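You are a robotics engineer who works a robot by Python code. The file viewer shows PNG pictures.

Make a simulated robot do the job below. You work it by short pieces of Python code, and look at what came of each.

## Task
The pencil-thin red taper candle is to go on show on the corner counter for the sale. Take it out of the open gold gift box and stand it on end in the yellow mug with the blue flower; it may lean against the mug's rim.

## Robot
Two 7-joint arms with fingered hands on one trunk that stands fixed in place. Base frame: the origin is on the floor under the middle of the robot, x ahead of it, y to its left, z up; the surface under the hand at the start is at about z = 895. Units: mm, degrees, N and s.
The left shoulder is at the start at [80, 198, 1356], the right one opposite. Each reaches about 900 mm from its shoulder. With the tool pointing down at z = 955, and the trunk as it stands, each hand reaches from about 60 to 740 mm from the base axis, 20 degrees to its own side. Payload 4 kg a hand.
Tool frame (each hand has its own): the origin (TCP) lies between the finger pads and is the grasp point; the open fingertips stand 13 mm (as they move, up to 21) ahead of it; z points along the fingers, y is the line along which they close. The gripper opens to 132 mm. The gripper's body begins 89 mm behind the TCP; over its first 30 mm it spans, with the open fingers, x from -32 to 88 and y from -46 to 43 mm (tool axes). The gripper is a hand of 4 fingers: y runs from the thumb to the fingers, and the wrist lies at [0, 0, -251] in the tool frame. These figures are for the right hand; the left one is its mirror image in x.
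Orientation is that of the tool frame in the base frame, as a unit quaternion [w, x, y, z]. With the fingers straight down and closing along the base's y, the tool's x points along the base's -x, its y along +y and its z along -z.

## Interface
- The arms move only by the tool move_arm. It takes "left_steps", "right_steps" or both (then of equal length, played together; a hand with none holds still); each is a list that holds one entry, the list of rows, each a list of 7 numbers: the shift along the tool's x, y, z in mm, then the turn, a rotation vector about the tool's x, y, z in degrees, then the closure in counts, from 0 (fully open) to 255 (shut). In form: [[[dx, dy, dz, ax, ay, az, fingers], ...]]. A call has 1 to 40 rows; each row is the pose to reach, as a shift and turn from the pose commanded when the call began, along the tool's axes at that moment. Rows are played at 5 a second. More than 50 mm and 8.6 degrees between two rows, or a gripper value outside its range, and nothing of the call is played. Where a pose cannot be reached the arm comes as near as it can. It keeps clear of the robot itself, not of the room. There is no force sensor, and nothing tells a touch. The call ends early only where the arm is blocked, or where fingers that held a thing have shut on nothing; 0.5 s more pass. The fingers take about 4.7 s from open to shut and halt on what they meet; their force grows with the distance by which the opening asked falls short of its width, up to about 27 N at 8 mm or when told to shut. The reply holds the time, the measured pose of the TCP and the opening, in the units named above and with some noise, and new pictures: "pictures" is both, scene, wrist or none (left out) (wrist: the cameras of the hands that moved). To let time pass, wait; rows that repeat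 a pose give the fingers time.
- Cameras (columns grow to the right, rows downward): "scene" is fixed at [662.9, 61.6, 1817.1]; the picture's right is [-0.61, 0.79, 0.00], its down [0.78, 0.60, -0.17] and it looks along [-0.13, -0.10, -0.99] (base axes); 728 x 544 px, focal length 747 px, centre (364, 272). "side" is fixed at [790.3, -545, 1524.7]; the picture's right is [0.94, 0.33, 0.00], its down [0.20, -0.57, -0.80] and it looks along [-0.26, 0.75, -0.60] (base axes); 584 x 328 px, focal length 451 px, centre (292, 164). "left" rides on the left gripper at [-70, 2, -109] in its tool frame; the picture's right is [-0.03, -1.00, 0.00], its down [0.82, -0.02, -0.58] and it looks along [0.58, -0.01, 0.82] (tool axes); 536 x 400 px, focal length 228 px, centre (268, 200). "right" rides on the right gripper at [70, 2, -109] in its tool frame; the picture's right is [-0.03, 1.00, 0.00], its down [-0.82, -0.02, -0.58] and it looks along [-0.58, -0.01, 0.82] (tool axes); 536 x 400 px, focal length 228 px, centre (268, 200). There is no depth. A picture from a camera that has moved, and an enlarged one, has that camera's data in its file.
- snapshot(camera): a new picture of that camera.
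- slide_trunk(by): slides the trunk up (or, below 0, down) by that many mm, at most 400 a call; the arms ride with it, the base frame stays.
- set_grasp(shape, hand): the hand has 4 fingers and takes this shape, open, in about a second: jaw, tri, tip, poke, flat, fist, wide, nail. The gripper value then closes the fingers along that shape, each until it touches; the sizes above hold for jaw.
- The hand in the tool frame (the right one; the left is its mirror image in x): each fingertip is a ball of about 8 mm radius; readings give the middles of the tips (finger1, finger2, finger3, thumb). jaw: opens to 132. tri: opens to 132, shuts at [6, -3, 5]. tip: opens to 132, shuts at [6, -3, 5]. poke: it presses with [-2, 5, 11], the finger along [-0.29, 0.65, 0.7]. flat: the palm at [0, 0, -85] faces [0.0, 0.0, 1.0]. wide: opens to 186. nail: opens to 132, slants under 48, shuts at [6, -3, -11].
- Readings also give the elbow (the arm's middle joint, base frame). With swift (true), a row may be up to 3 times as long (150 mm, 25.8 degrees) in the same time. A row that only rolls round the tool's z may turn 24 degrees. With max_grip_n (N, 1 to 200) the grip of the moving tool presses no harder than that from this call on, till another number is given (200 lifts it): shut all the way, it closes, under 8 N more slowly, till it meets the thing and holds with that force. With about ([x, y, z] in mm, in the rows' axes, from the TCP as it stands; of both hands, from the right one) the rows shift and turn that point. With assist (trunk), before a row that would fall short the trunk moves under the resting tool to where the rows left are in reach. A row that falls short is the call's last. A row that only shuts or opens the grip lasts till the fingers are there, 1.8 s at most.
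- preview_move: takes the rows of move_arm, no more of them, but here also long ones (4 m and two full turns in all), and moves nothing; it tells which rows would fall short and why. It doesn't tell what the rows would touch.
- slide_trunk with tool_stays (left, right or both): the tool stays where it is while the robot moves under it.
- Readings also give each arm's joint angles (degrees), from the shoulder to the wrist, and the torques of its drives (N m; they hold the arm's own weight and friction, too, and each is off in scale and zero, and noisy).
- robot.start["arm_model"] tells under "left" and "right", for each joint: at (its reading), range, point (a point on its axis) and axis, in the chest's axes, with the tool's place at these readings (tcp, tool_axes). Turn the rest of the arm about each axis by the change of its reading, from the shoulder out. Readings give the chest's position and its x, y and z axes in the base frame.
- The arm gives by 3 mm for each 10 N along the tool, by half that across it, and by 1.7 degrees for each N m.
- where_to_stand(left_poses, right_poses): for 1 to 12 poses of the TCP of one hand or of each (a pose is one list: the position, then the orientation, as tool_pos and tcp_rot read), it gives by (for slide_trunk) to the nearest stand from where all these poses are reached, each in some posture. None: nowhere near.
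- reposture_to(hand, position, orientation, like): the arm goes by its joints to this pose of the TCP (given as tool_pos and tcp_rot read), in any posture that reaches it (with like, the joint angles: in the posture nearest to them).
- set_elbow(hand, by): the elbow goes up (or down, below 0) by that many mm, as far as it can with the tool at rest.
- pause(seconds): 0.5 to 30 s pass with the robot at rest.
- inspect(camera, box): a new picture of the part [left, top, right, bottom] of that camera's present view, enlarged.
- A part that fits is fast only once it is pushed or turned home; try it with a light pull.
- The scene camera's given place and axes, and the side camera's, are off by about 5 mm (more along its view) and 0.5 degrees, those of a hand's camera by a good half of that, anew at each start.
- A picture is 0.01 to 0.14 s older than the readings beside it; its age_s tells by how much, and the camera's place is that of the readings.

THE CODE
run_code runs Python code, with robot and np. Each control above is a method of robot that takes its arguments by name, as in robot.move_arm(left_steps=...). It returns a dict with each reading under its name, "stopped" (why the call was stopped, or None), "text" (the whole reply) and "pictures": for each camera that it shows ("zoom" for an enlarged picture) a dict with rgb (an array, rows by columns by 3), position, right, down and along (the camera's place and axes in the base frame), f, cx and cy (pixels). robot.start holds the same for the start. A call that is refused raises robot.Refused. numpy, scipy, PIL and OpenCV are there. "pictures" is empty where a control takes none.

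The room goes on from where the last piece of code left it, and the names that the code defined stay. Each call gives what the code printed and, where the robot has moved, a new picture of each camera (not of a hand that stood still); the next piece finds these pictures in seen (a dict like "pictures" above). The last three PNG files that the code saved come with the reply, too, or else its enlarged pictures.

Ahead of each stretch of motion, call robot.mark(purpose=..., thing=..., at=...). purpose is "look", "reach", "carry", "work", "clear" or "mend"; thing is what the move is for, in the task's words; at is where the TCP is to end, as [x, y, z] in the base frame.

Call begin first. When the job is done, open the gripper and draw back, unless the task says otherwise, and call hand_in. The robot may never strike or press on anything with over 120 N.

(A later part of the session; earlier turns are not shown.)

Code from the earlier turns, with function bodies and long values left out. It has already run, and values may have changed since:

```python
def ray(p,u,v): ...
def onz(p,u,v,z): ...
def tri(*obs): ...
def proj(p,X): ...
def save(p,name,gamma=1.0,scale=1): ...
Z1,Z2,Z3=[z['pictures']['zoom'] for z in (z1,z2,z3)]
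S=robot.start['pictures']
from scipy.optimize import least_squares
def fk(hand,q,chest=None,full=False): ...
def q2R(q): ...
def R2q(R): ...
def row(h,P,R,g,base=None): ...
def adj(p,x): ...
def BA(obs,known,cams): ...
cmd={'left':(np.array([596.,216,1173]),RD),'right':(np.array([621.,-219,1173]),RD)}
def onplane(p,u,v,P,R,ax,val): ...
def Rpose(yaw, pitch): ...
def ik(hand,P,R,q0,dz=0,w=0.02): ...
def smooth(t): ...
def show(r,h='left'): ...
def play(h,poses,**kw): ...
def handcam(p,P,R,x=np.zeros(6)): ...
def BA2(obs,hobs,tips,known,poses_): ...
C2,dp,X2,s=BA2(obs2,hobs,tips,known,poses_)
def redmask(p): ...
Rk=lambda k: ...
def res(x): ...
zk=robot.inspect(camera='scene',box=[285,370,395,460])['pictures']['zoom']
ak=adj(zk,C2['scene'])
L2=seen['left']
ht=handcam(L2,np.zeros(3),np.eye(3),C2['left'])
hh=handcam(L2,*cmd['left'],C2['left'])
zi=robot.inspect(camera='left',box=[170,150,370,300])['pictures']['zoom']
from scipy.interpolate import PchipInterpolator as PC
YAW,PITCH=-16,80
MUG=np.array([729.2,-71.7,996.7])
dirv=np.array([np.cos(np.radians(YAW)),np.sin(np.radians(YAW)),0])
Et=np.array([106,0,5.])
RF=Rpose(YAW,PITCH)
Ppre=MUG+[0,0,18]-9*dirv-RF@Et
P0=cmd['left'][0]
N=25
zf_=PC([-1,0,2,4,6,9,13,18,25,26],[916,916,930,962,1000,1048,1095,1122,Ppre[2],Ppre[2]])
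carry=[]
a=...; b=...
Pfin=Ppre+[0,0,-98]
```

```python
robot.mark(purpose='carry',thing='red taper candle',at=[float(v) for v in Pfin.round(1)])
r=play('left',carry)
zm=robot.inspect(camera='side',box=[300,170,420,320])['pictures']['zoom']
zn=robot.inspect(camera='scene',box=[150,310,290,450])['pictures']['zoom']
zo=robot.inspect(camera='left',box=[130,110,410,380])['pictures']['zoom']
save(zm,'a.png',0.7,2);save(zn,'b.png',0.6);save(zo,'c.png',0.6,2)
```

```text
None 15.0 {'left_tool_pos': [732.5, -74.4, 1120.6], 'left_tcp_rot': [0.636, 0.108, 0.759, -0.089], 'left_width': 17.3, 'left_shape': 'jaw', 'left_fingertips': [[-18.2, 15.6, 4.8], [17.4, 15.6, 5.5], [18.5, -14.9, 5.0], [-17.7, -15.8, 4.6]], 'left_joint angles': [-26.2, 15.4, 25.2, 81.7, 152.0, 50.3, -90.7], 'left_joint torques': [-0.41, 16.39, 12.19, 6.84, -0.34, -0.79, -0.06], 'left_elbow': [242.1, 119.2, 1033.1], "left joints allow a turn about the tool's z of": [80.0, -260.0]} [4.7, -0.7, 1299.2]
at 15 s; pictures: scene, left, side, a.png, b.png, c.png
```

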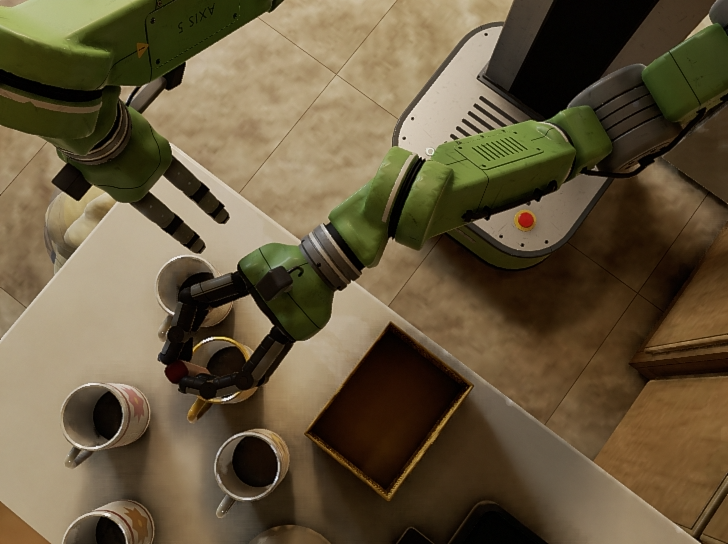

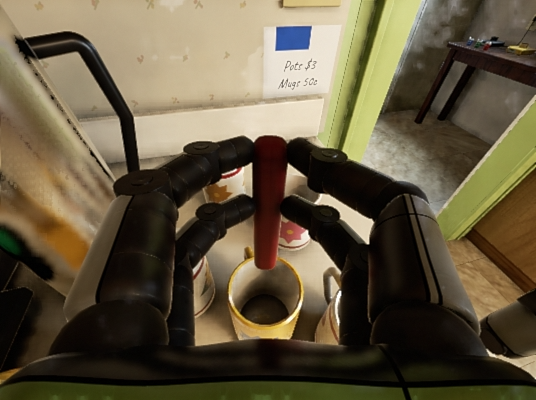

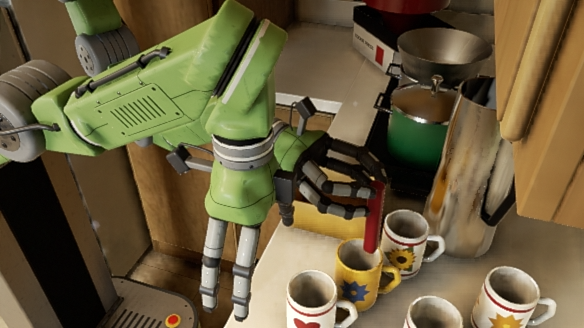

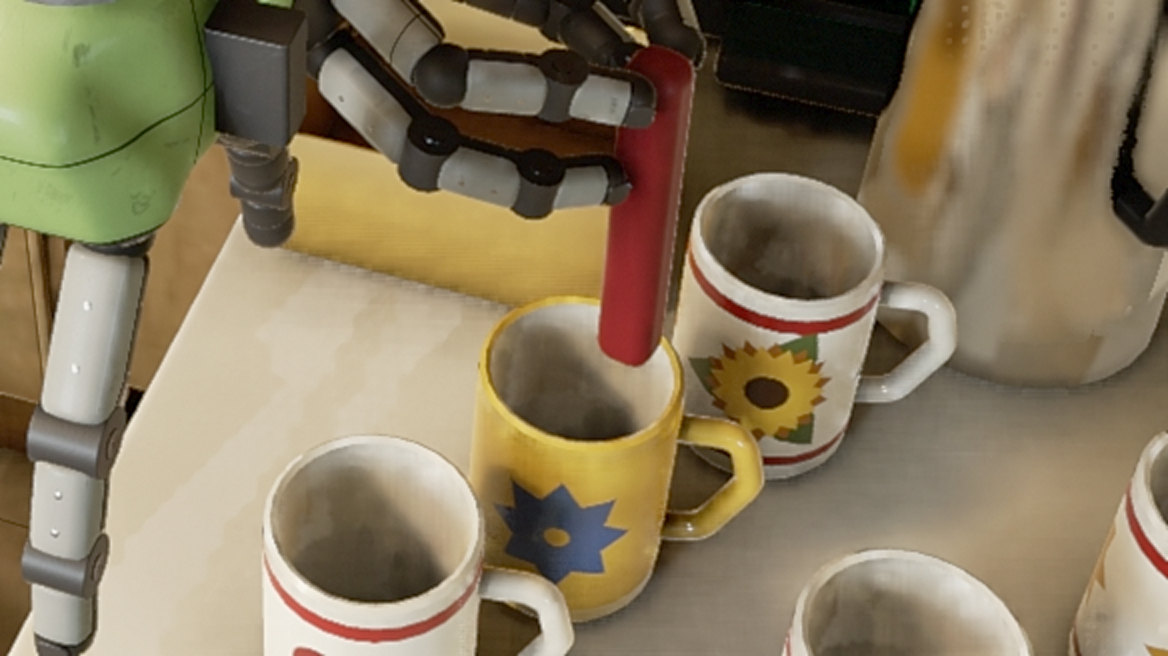

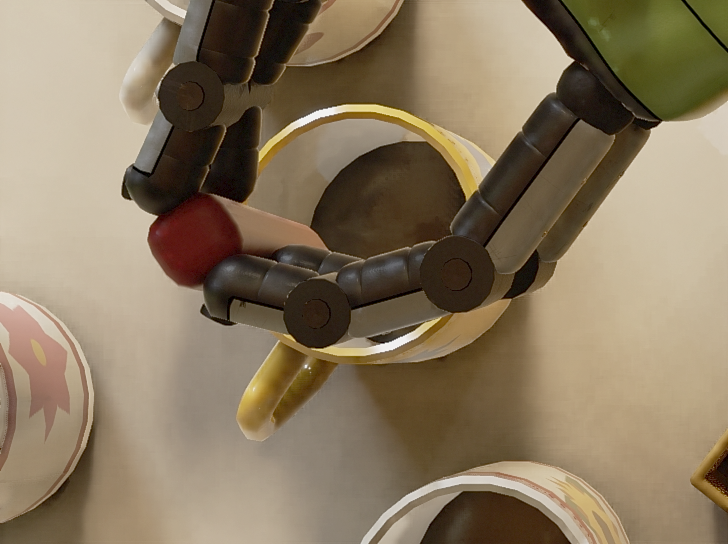

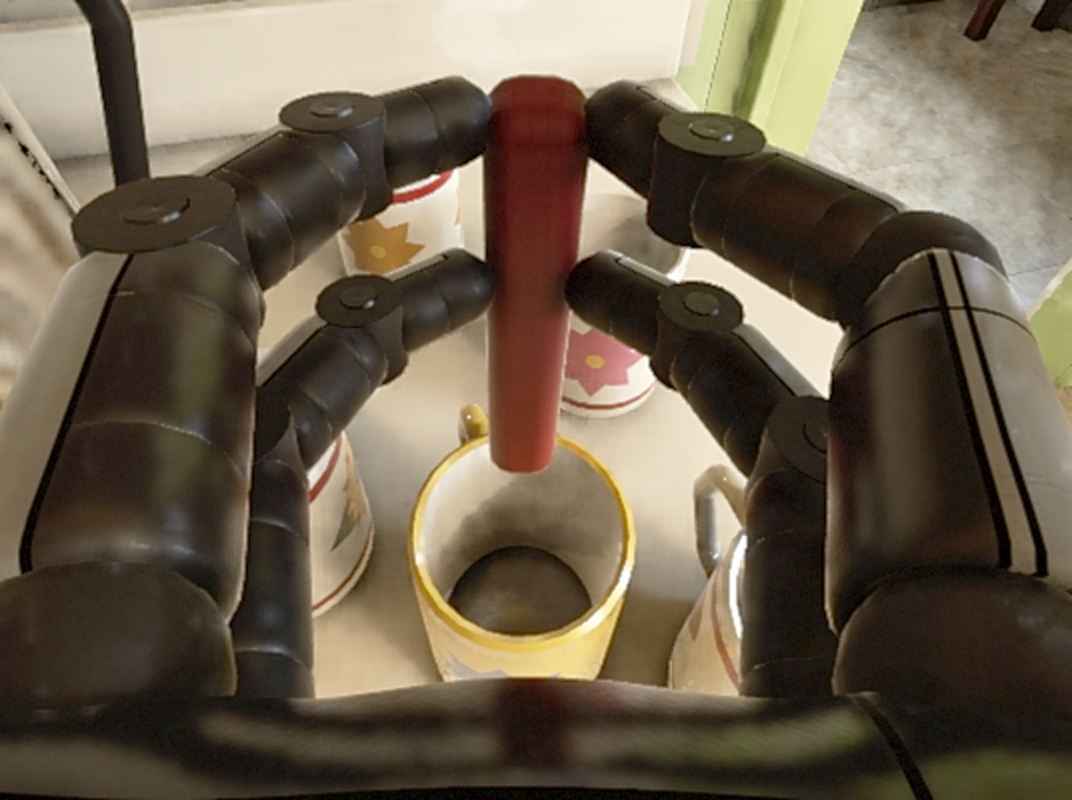

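```python
Pc,Rc=cmd['left']
ho=handcam(zo,Pc,Rc,C2['left']);am=adj(zm,C2['side']);an=adj(zn,C2['scene'])
sil=[(ho,485/2,150/2),(ho,586/2,152/2),(ho,489.5/2,430/2),(ho,557/2,432/2),(am,607/2,230/2),(am,676/2,235/2),(am,599/2,325/2),(am,662/2,330/2),(am,690/2,120/2),(an,230,203),(an,295,221)]
def res(x):
    a=np.array([x[0],x[1],1140]);b=np.array([x[2],x[3],1015]);ax=(b-a)/np.linalg.norm(b-a);r=[]
    for p,u,v in sil:
        o,d=ray(p,u,v);n=np.cross(d,ax);r.append(abs((o-a)@n)/np.linalg.norm(n)-x[4])
    return r
s=least_squares(res,[740,-75,742,-75,10]);print(s.x.round(1),s.fun.round(1))
top=tri((an,190,241),(am,662/2,64/2),(ho,537/2,100/2));bot=tri((am,629/2,348/2),(ho,522/2,452/2));print(top,bot)
print('tool',Rc.T@(top[0]-Pc),Rc.T@(bot[0]-Pc))
# rim circle fit
rim=[(ho,410/2,530/2),(ho,636/2,535/2),(ho,520/2,648/2),(ho,440/2,462/2),(ho,600/2,457/2),(am,480/2,365/2),(am,683/2,380/2),(am,570/2,295/2),(am,590/2,451/2),(adj(Z3,C2['scene']),228,234),(adj(Z3,C2['scene']),485,234),(an,356,104),(an,356,363)]
s2=least_squares(lambda x:[np.linalg.norm(onz(p,u,v,x[2])[:2]-x[:2])-x[3] for p,u,v in rim],[729,-72,997,36]);print('rim',s2.x.round(1),s2.fun.round(1))
fl=[(ho,450/2,598/2),(ho,518/2,547/2),(ho,590/2,603/2),(ho,475/2,561/2),(ho,565/2,565/2),(an,410,142),(adj(Z3,C2['scene']),308,245),(adj(Z3,C2['scene']),338,172),(adj(Z3,C2['scene']),340,318)]
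s3=least_squares(lambda x:[np.linalg.norm(onz(p,u,v,x[2])[:2]-x[:2])-x[3] for p,u,v in fl],[729,-72,908,31]);print('floor',s3.x.round(1),s3.fun.round(1))
for t in ([18,-15,5],[-18,-15.6,5]): print(proj(am,Pc+Rc@t)*2,proj(an,Pc+Rc@t))
```

```text
[742.3 -76.  744.9 -75.8  10.6] [-0.9 -1.3 -0.3 -0.7  0.2  0.7 -0.3  0.2  0.4  1.   1.1]
(array([ 741.9,  -75.8, 1142.3]), [1.1, 1.3, 1.1]) (array([ 744.5,  -74.6, 1015.3]), [1.0, 1.0])
tool [-23.54044601  -0.44057853   4.84126274] [101.15357984   1.42959263  29.03015226]
rim [729.5 -71.9 996.2  35.7] [-0.2 -0.2 -0.2 -0.6 -0.7 -0.3  0.1  0.5  0.1  0.6 -0.   0.4  0.3]
floor [730.5 -72.4 893.8  32.6] [-0.3 -0.  -1.2  0.7 -0.9 -0.1  1.   1.3 -0.5]
[603.10579102 182.74101494] [223.26994144 184.4195983 ]
[631.47407235 106.17395856] [164.33066763 190.86833723]
at 15 s; pictures: none, as the robot has not moved
```

```python
MUG=np.array([729.4,-71.8,996.4])
s4=least_squares(lambda x:[np.linalg.norm(onz(p,u,v,x[0])[:2]-MUG[:2])-x[1] for p,u,v in fl],[908,31]);print('floor',s4.x.round(1),s4.fun.round(1))
hto=handcam(zo,np.zeros(3),np.eye(3),C2['left'])
print('DIP',onplane(hto,358/2,298/2,np.zeros(3),np.eye(3),0,8.5),onplane(hto,701/2,305/2,np.zeros(3),np.eye(3),0,8.5),onplane(hto,332/2,110/2,np.zeros(3),np.eye(3),0,-27.5))
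print('scene DIP',onplane(an,316,313,Pc,Rc,0,-27.5),onplane(an,190,96,Pc,Rc,0,-27.5),'PIP',onplane(an,457,273,Pc,Rc,0,-27.5))
def finger_pts(op=0):
    pts=[];rng=np.random.default_rng(0);u=rng.normal(size=(300,3));u/=np.linalg.norm(u,axis=1)[:,None]
    for sg in (1,-1):
        J=np.array([[18,sg*(16+op),5],[18,sg*(32+op*.75),-16],[18,sg*(45+op*.45),-47]],float)
        for a,b in ((J[0],J[1]),(J[1],J[2])):
            for t in np.linspace(0,1,10): pts.append(a+(b-a)*t+8.5*u)
        th=np.linspace(0,6.283,30)
        for j in J[1:]: pts.append(j+np.c_[np.full(30,9.8),8.5*np.cos(th),8.5*np.sin(th)])
    return np.vstack(pts)
FP=np.vstack([finger_pts(0),finger_pts(7)]);U=np.array([-18,0,5.])
for p in (80,72,65,60,55):
    out=[]
    for off in (0,6,12):
        R=Rpose(YAW,p);W=(FP-U)@R.T+off*dirv;rr=np.hypot(W[:,0],W[:,1]);m=(rr>29.5)&(rr<37.5)
        zu=MUG[2]-W[m,2].min();out.append((off,round(zu,1),'foot',round(zu-124.5,1)))
    print(p,out)
print('upper pinch now',Pc+Rc@U)
```

```text
floor [897.1  32.6] [-0.8 -0.1 -1.1  0.4 -0.8 -0.7  1.5  1.2  0.3]
DIP [  8.5         31.35681249 -13.3224382 ] [  8.5        -30.77921643 -13.46432151] [-27.5         30.64837692 -13.71151819]
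scene DIP [-27.5         30.09906476 -11.08430474] [-27.5        -27.53556034 -16.1013696 ] PIP [-27.5         42.41021839 -43.07042648]
80 [(0, np.float64(1039.3), 'foot', np.float64(914.8)), (6, np.float64(1039.3), 'foot', np.float64(914.8)), (12, np.float64(1039.3), 'foot', np.float64(914.8))]
72 [(0, np.float64(1038.1), 'foot', np.float64(913.6)), (6, np.float64(1037.4), 'foot', np.float64(912.9)), (12, np.float64(1037.0), 'foot', np.float64(912.5))]
65 [(0, np.float64(1036.9), 'foot', np.float64(912.4)), (6, np.float64(1035.9), 'foot', np.float64(911.4)), (12, np.float64(1035.2), 'foot', np.float64(910.7))]
60 [(0, np.float64(1036.0), 'foot', np.float64(911.5)), (6, np.float64(1035.2), 'foot', np.float64(910.7)), (12, np.float64(1034.0), 'foot', np.float64(909.5))]
55 [(0, np.float64(1034.4), 'foot', np.float64(909.9)), (6, np.float64(1034.0), 'foot', np.float64(909.5)), (12, np.float64(1032.6), 'foot', np.float64(908.1))]
upper pinch now [ 741.24689111  -75.15439044 1136.81616137]
at 15 s; pictures: none, as the robot has not moved
```

```python
P0=cmd['left'][0];Pfin=np.array([P0[0]-13.5,P0[1]+3.7,1024.5]);N=12
robot.mark(purpose='carry',thing='red taper candle',at=[float(v) for v in Pfin.round(1)])
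poses=[]
for i in range(1,N+1):
    t=i/N;e=smooth(min(1,t*2.6))
    poses.append((np.r_[P0[:2]+(Pfin[:2]-P0[:2])*e,P0[2]+(Pfin[2]-P0[2])*smooth(t)],RF,255))
pv=robot.preview_move(left_steps=[[row('left',*p) for p in poses]])['text'];print(pv)
if pv.startswith('every row'):
    r=play('left',poses)
    zm=robot.inspect(camera='side',box=[300,200,420,320])['pictures']['zoom']
    zn=robot.inspect(camera='scene',box=[150,310,290,450])['pictures']['zoom']
    zo=robot.inspect(camera='left',box=[130,110,410,380])['pictures']['zoom']
    save(zm,'a.png',0.7,2);save(zn,'b.png',0.6);save(zo,'c.png',0.6,2)
```

```text
every row is in reach
left fingertips at the last pose, as now bent (base frame): [[732.0, -57.0, 1042.0], [726.0, -55.0, 1006.0], [718.0, -84.0, 1006.0], [724.0, -87.0, 1042.0]]
None 17.9 {'left_tool_pos': [720.1, -70.9, 1024.4], 'left_tcp_rot': [0.636, 0.108, 0.759, -0.089], 'left_width': 17.3, 'left_shape': 'jaw', 'left_fingertips': [[-18.2, 15.6, 4.8], [17.4, 15.6, 5.5], [18.5, -14.9, 5.0], [-17.7, -15.8, 4.6]], 'left_joint angles': [-26.5, 11.0, 18.2, 79.6, 150.3, 35.4, -79.3], 'left_joint torques': [0.16, 15.9, 11.71, 7.58, -0.2, -0.83, -0.07], 'left_elbow': [206.0, 131.8, 1007.8], "left joints allow a turn about the tool's z of": [150.0, -250.0]} [4.5, -0.6, 1299.2]
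at 18 s; pictures: scene, left, side, a.png, b.png, c.png
```

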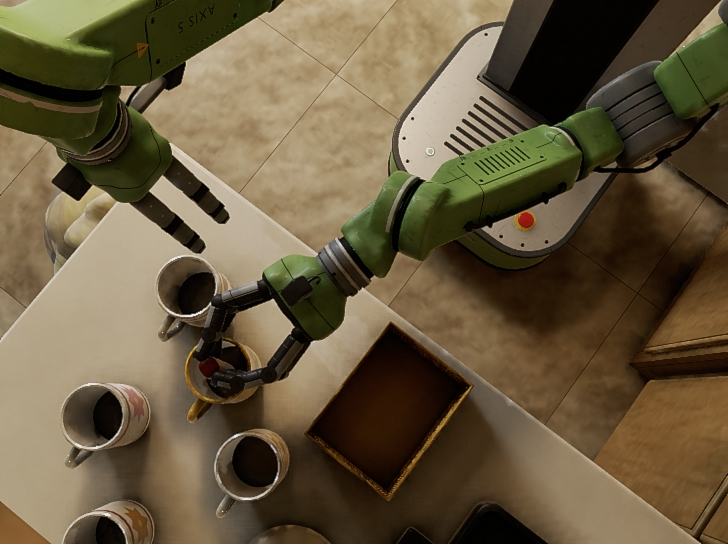

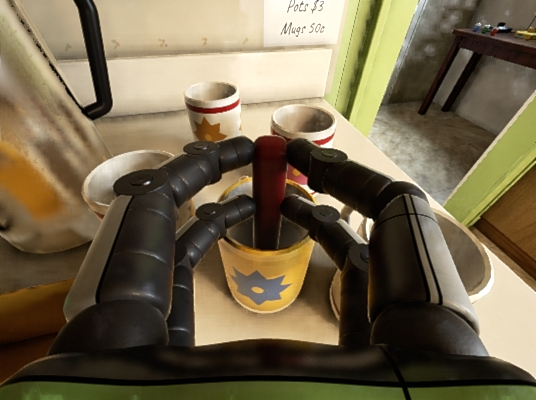

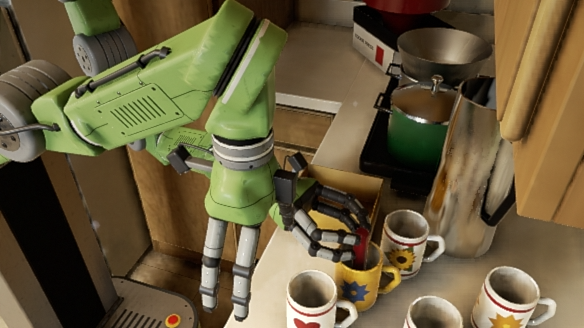

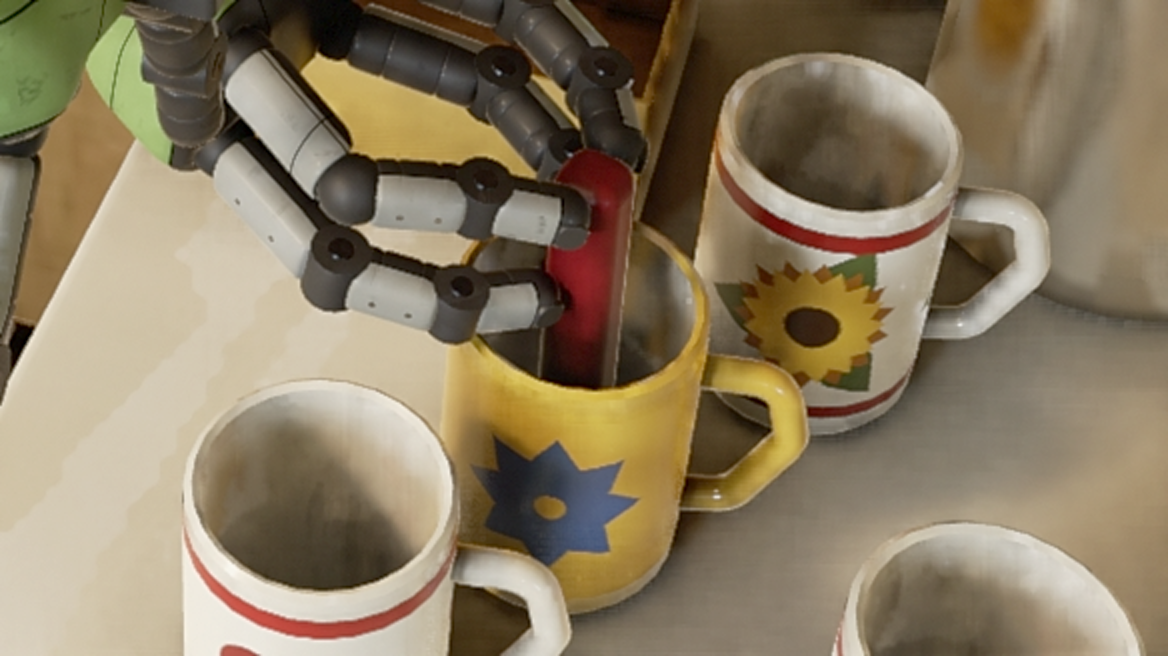

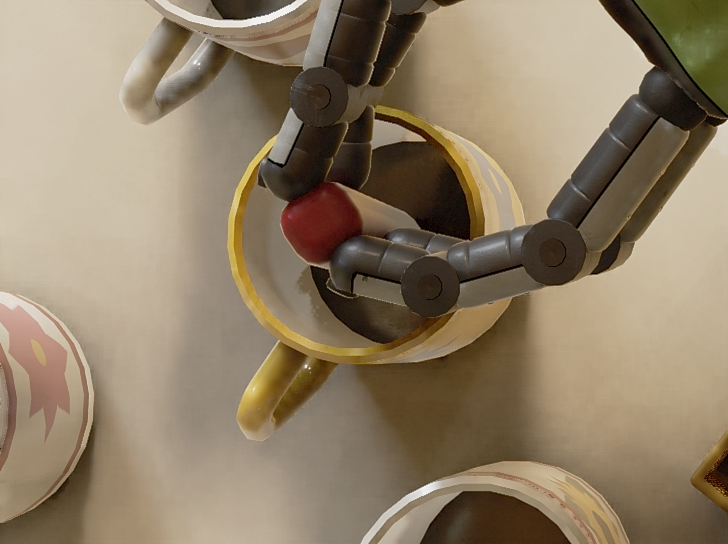

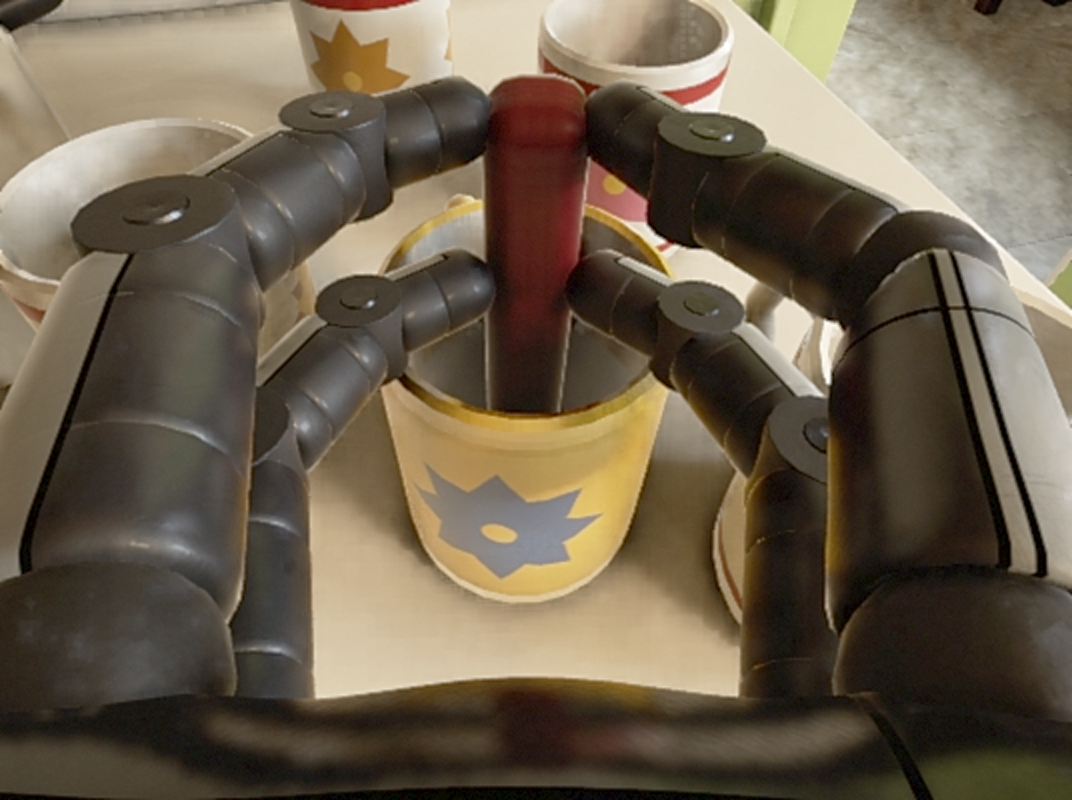

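```python
Pend=np.array([650,-5,1115.])
robot.mark(purpose='clear',thing='red taper candle',at=[float(v) for v in Pend])
r=play('left',[(Pfin,RF,178)])
zm=robot.inspect(camera='side',box=[300,200,420,320])['pictures']['zoom']
zn=robot.inspect(camera='scene',box=[150,310,290,450])['pictures']['zoom']
save(zm,'a.png',0.7,2);save(zn,'b.png',0.6)
```

```text
None 20.0 {'left_tool_pos': [720.0, -70.5, 1024.0], 'left_tcp_rot': [0.636, 0.108, 0.759, -0.089], 'left_width': 40.1, 'left_shape': 'jaw', 'left_fingertips': [[-18.2, 27.7, 4.9], [18.1, 28.4, 4.7], [17.9, -27.0, 4.9], [-17.6, -28.3, 5.1]], 'left_joint angles': [-26.4, 11.0, 18.2, 79.6, 150.3, 35.3, -79.3], 'left_joint torques': [-0.27, 14.95, 11.83, 7.0, -0.16, -0.71, -0.12], 'left_elbow': [206.0, 131.8, 1007.8], "left joints allow a turn about the tool's z of": [150.0, -250.0]} [4.5, -0.6, 1299.2]
at 20 s; pictures: scene, left, side, a.png, b.png
```

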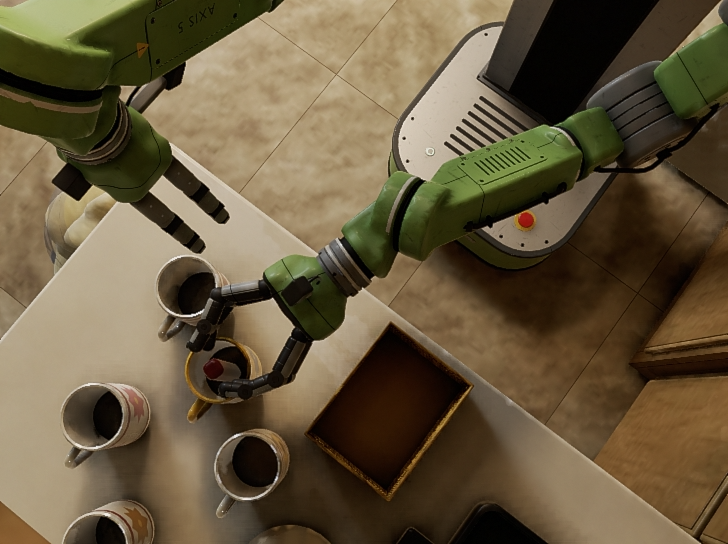

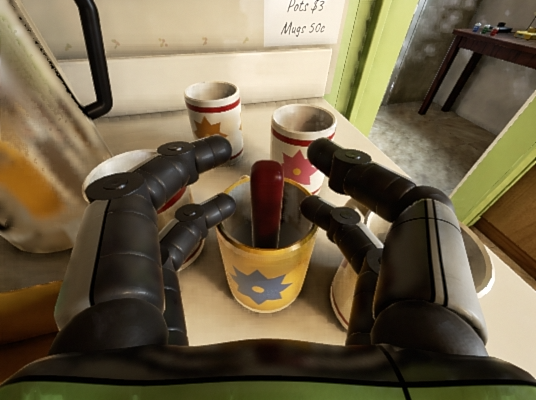

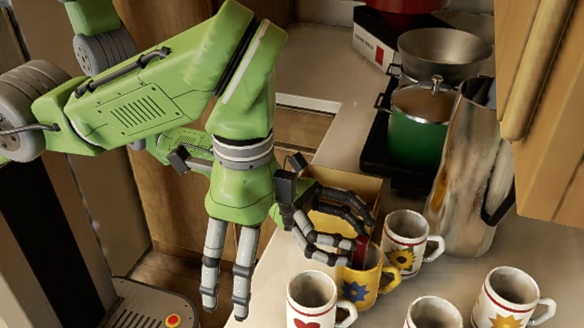

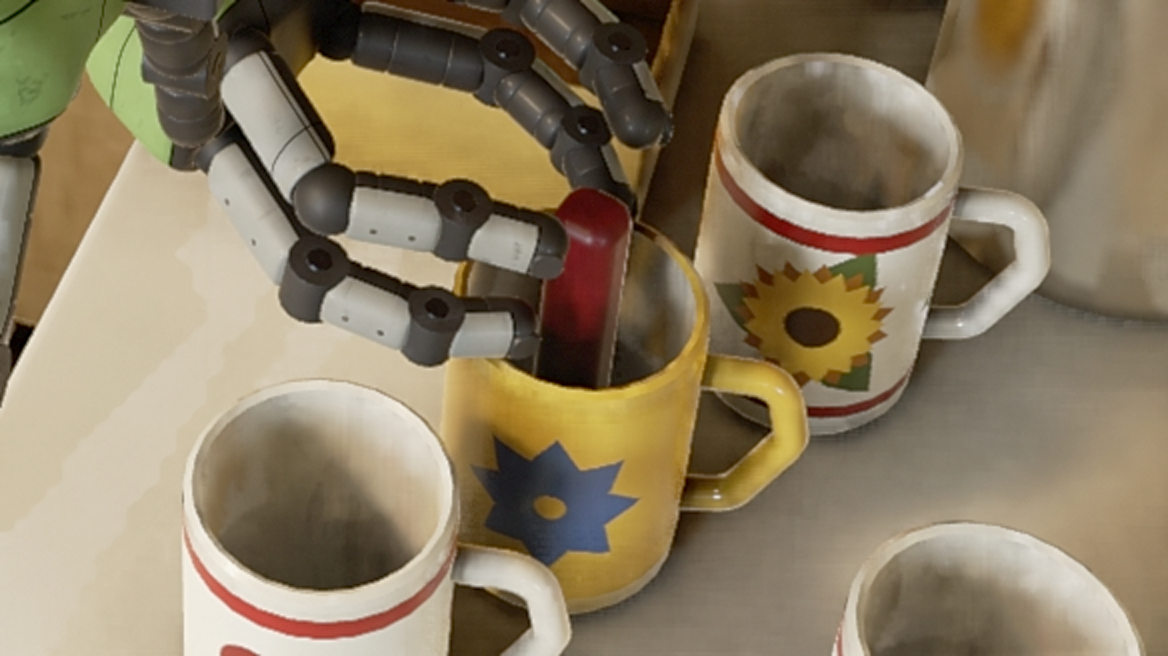

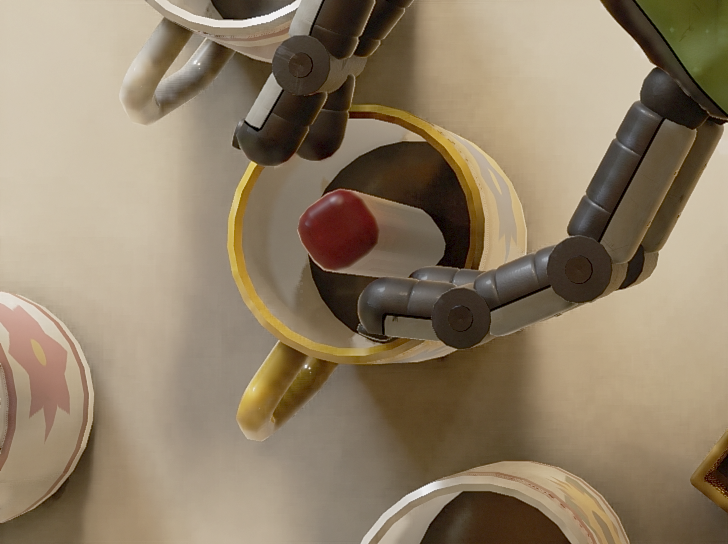

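```python
N=17;P0=cmd['left'][0]
B=[P0,P0+[0,0,45]-12*dirv,P0+[0,0,80]-50*dirv,Pend]
poses=[]
for i in range(1,N+1):
    t=i/N;s_=smooth(t)
    P=(1-s_)**3*B[0]+3*(1-s_)**2*s_*B[1]+3*(1-s_)*s_**2*B[2]+s_**3*B[3]
    poses.append((P,Rpose(YAW+8*s_**2,PITCH),178*(1-t)))
pv=robot.preview_move(left_steps=[[row('left',*p) for p in poses]])['text'];print(pv)
if pv.startswith('every row'):
    robot.mark(purpose='clear',thing='red taper candle',at=[float(v) for v in Pend])
    r=play('left',poses)
    zm=robot.inspect(camera='side',box=[300,200,420,320])['pictures']['zoom']
    zn=robot.inspect(camera='scene',box=[150,310,290,450])['pictures']['zoom']
    zp=robot.inspect(camera='scene',box=[290,310,490,510])['pictures']['zoom']
    save(zm,'a.png',0.7,2);save(zn,'b.png',0.6);save(zp,'c.png',0.7)
```

```text
every row is in reach
left fingertips at the last pose, as now bent (base frame): [[662.0, 22.0, 1132.0], [656.0, 22.0, 1097.0], [648.0, -33.0, 1097.0], [655.0, -34.0, 1132.0]]
None 23.8 {'left_tool_pos': [650.0, -4.7, 1114.5], 'left_tcp_rot': [0.639, 0.056, 0.766, -0.048], 'left_width': 130.6, 'left_shape': 'jaw', 'left_fingertips': [[-17.6, 73.4, 5.5], [18.1, 73.9, 5.0], [18.2, -73.5, 4.8], [-18.0, -74.6, 5.5]], 'left_joint angles': [-27.2, -3.5, 31.6, 100.1, 139.8, 60.1, -87.1], 'left_joint torques': [-0.34, 11.38, 10.95, 6.14, -0.43, -0.82, 0.0], 'left_elbow': [169.2, 151.0, 999.2], "left joints allow a turn about the tool's z of": [90.0, -260.0]} [2.5, 0.2, 1300.4]
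at 24 s; pictures: scene, left, side, a.png, b.png, c.png
```

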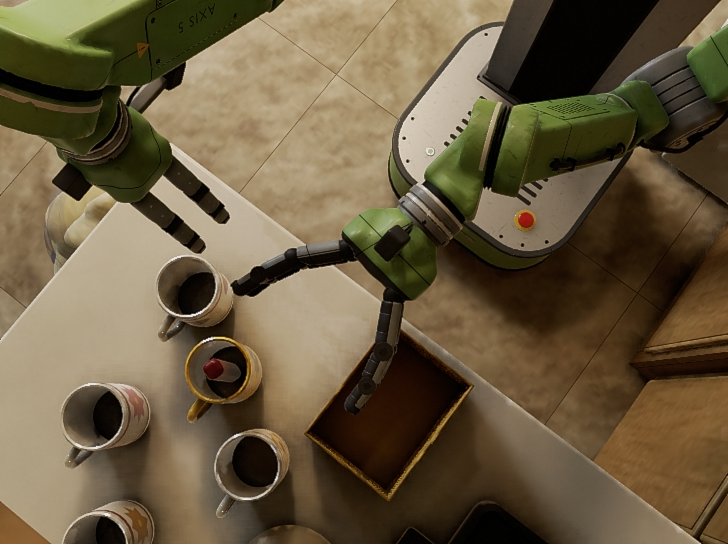

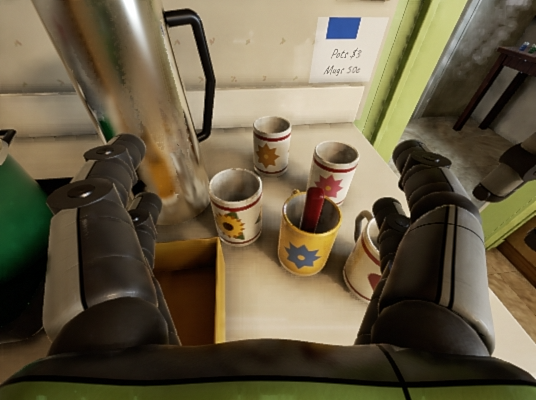

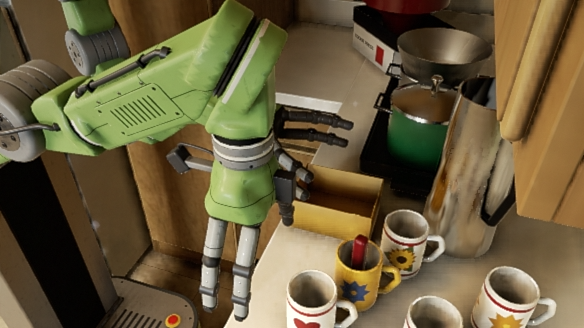

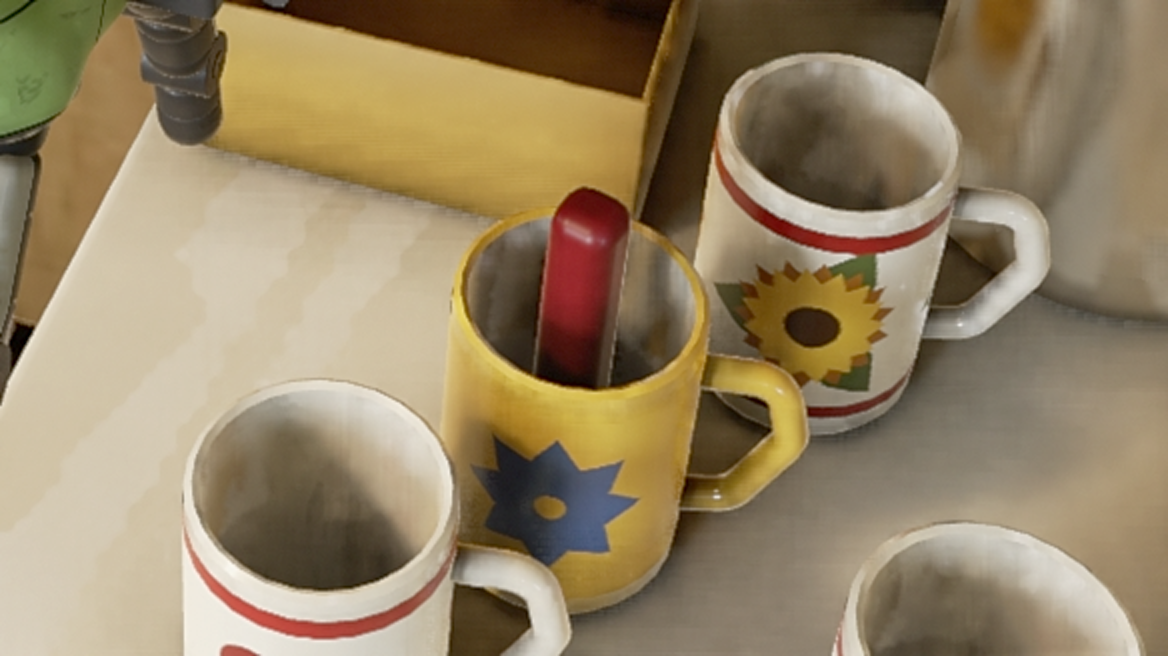

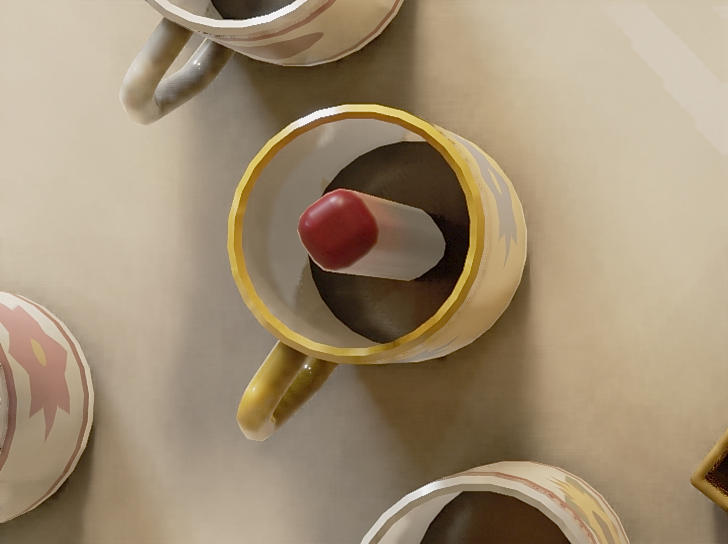

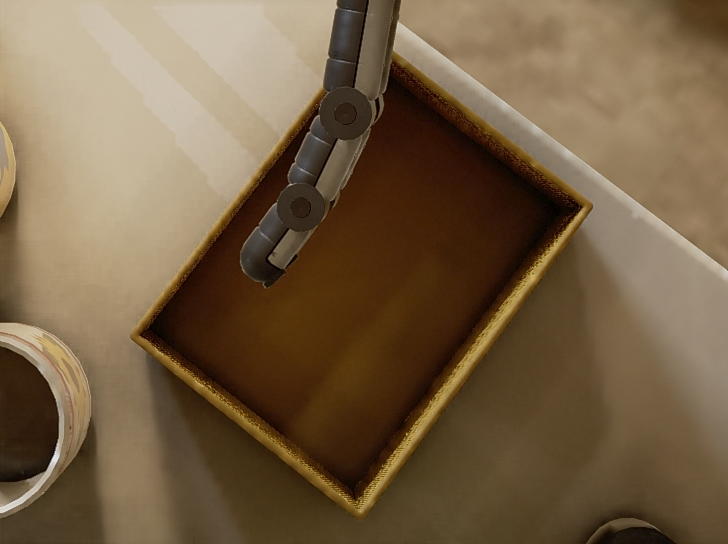

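Request:
hand_in()

```text
Handed in.
```

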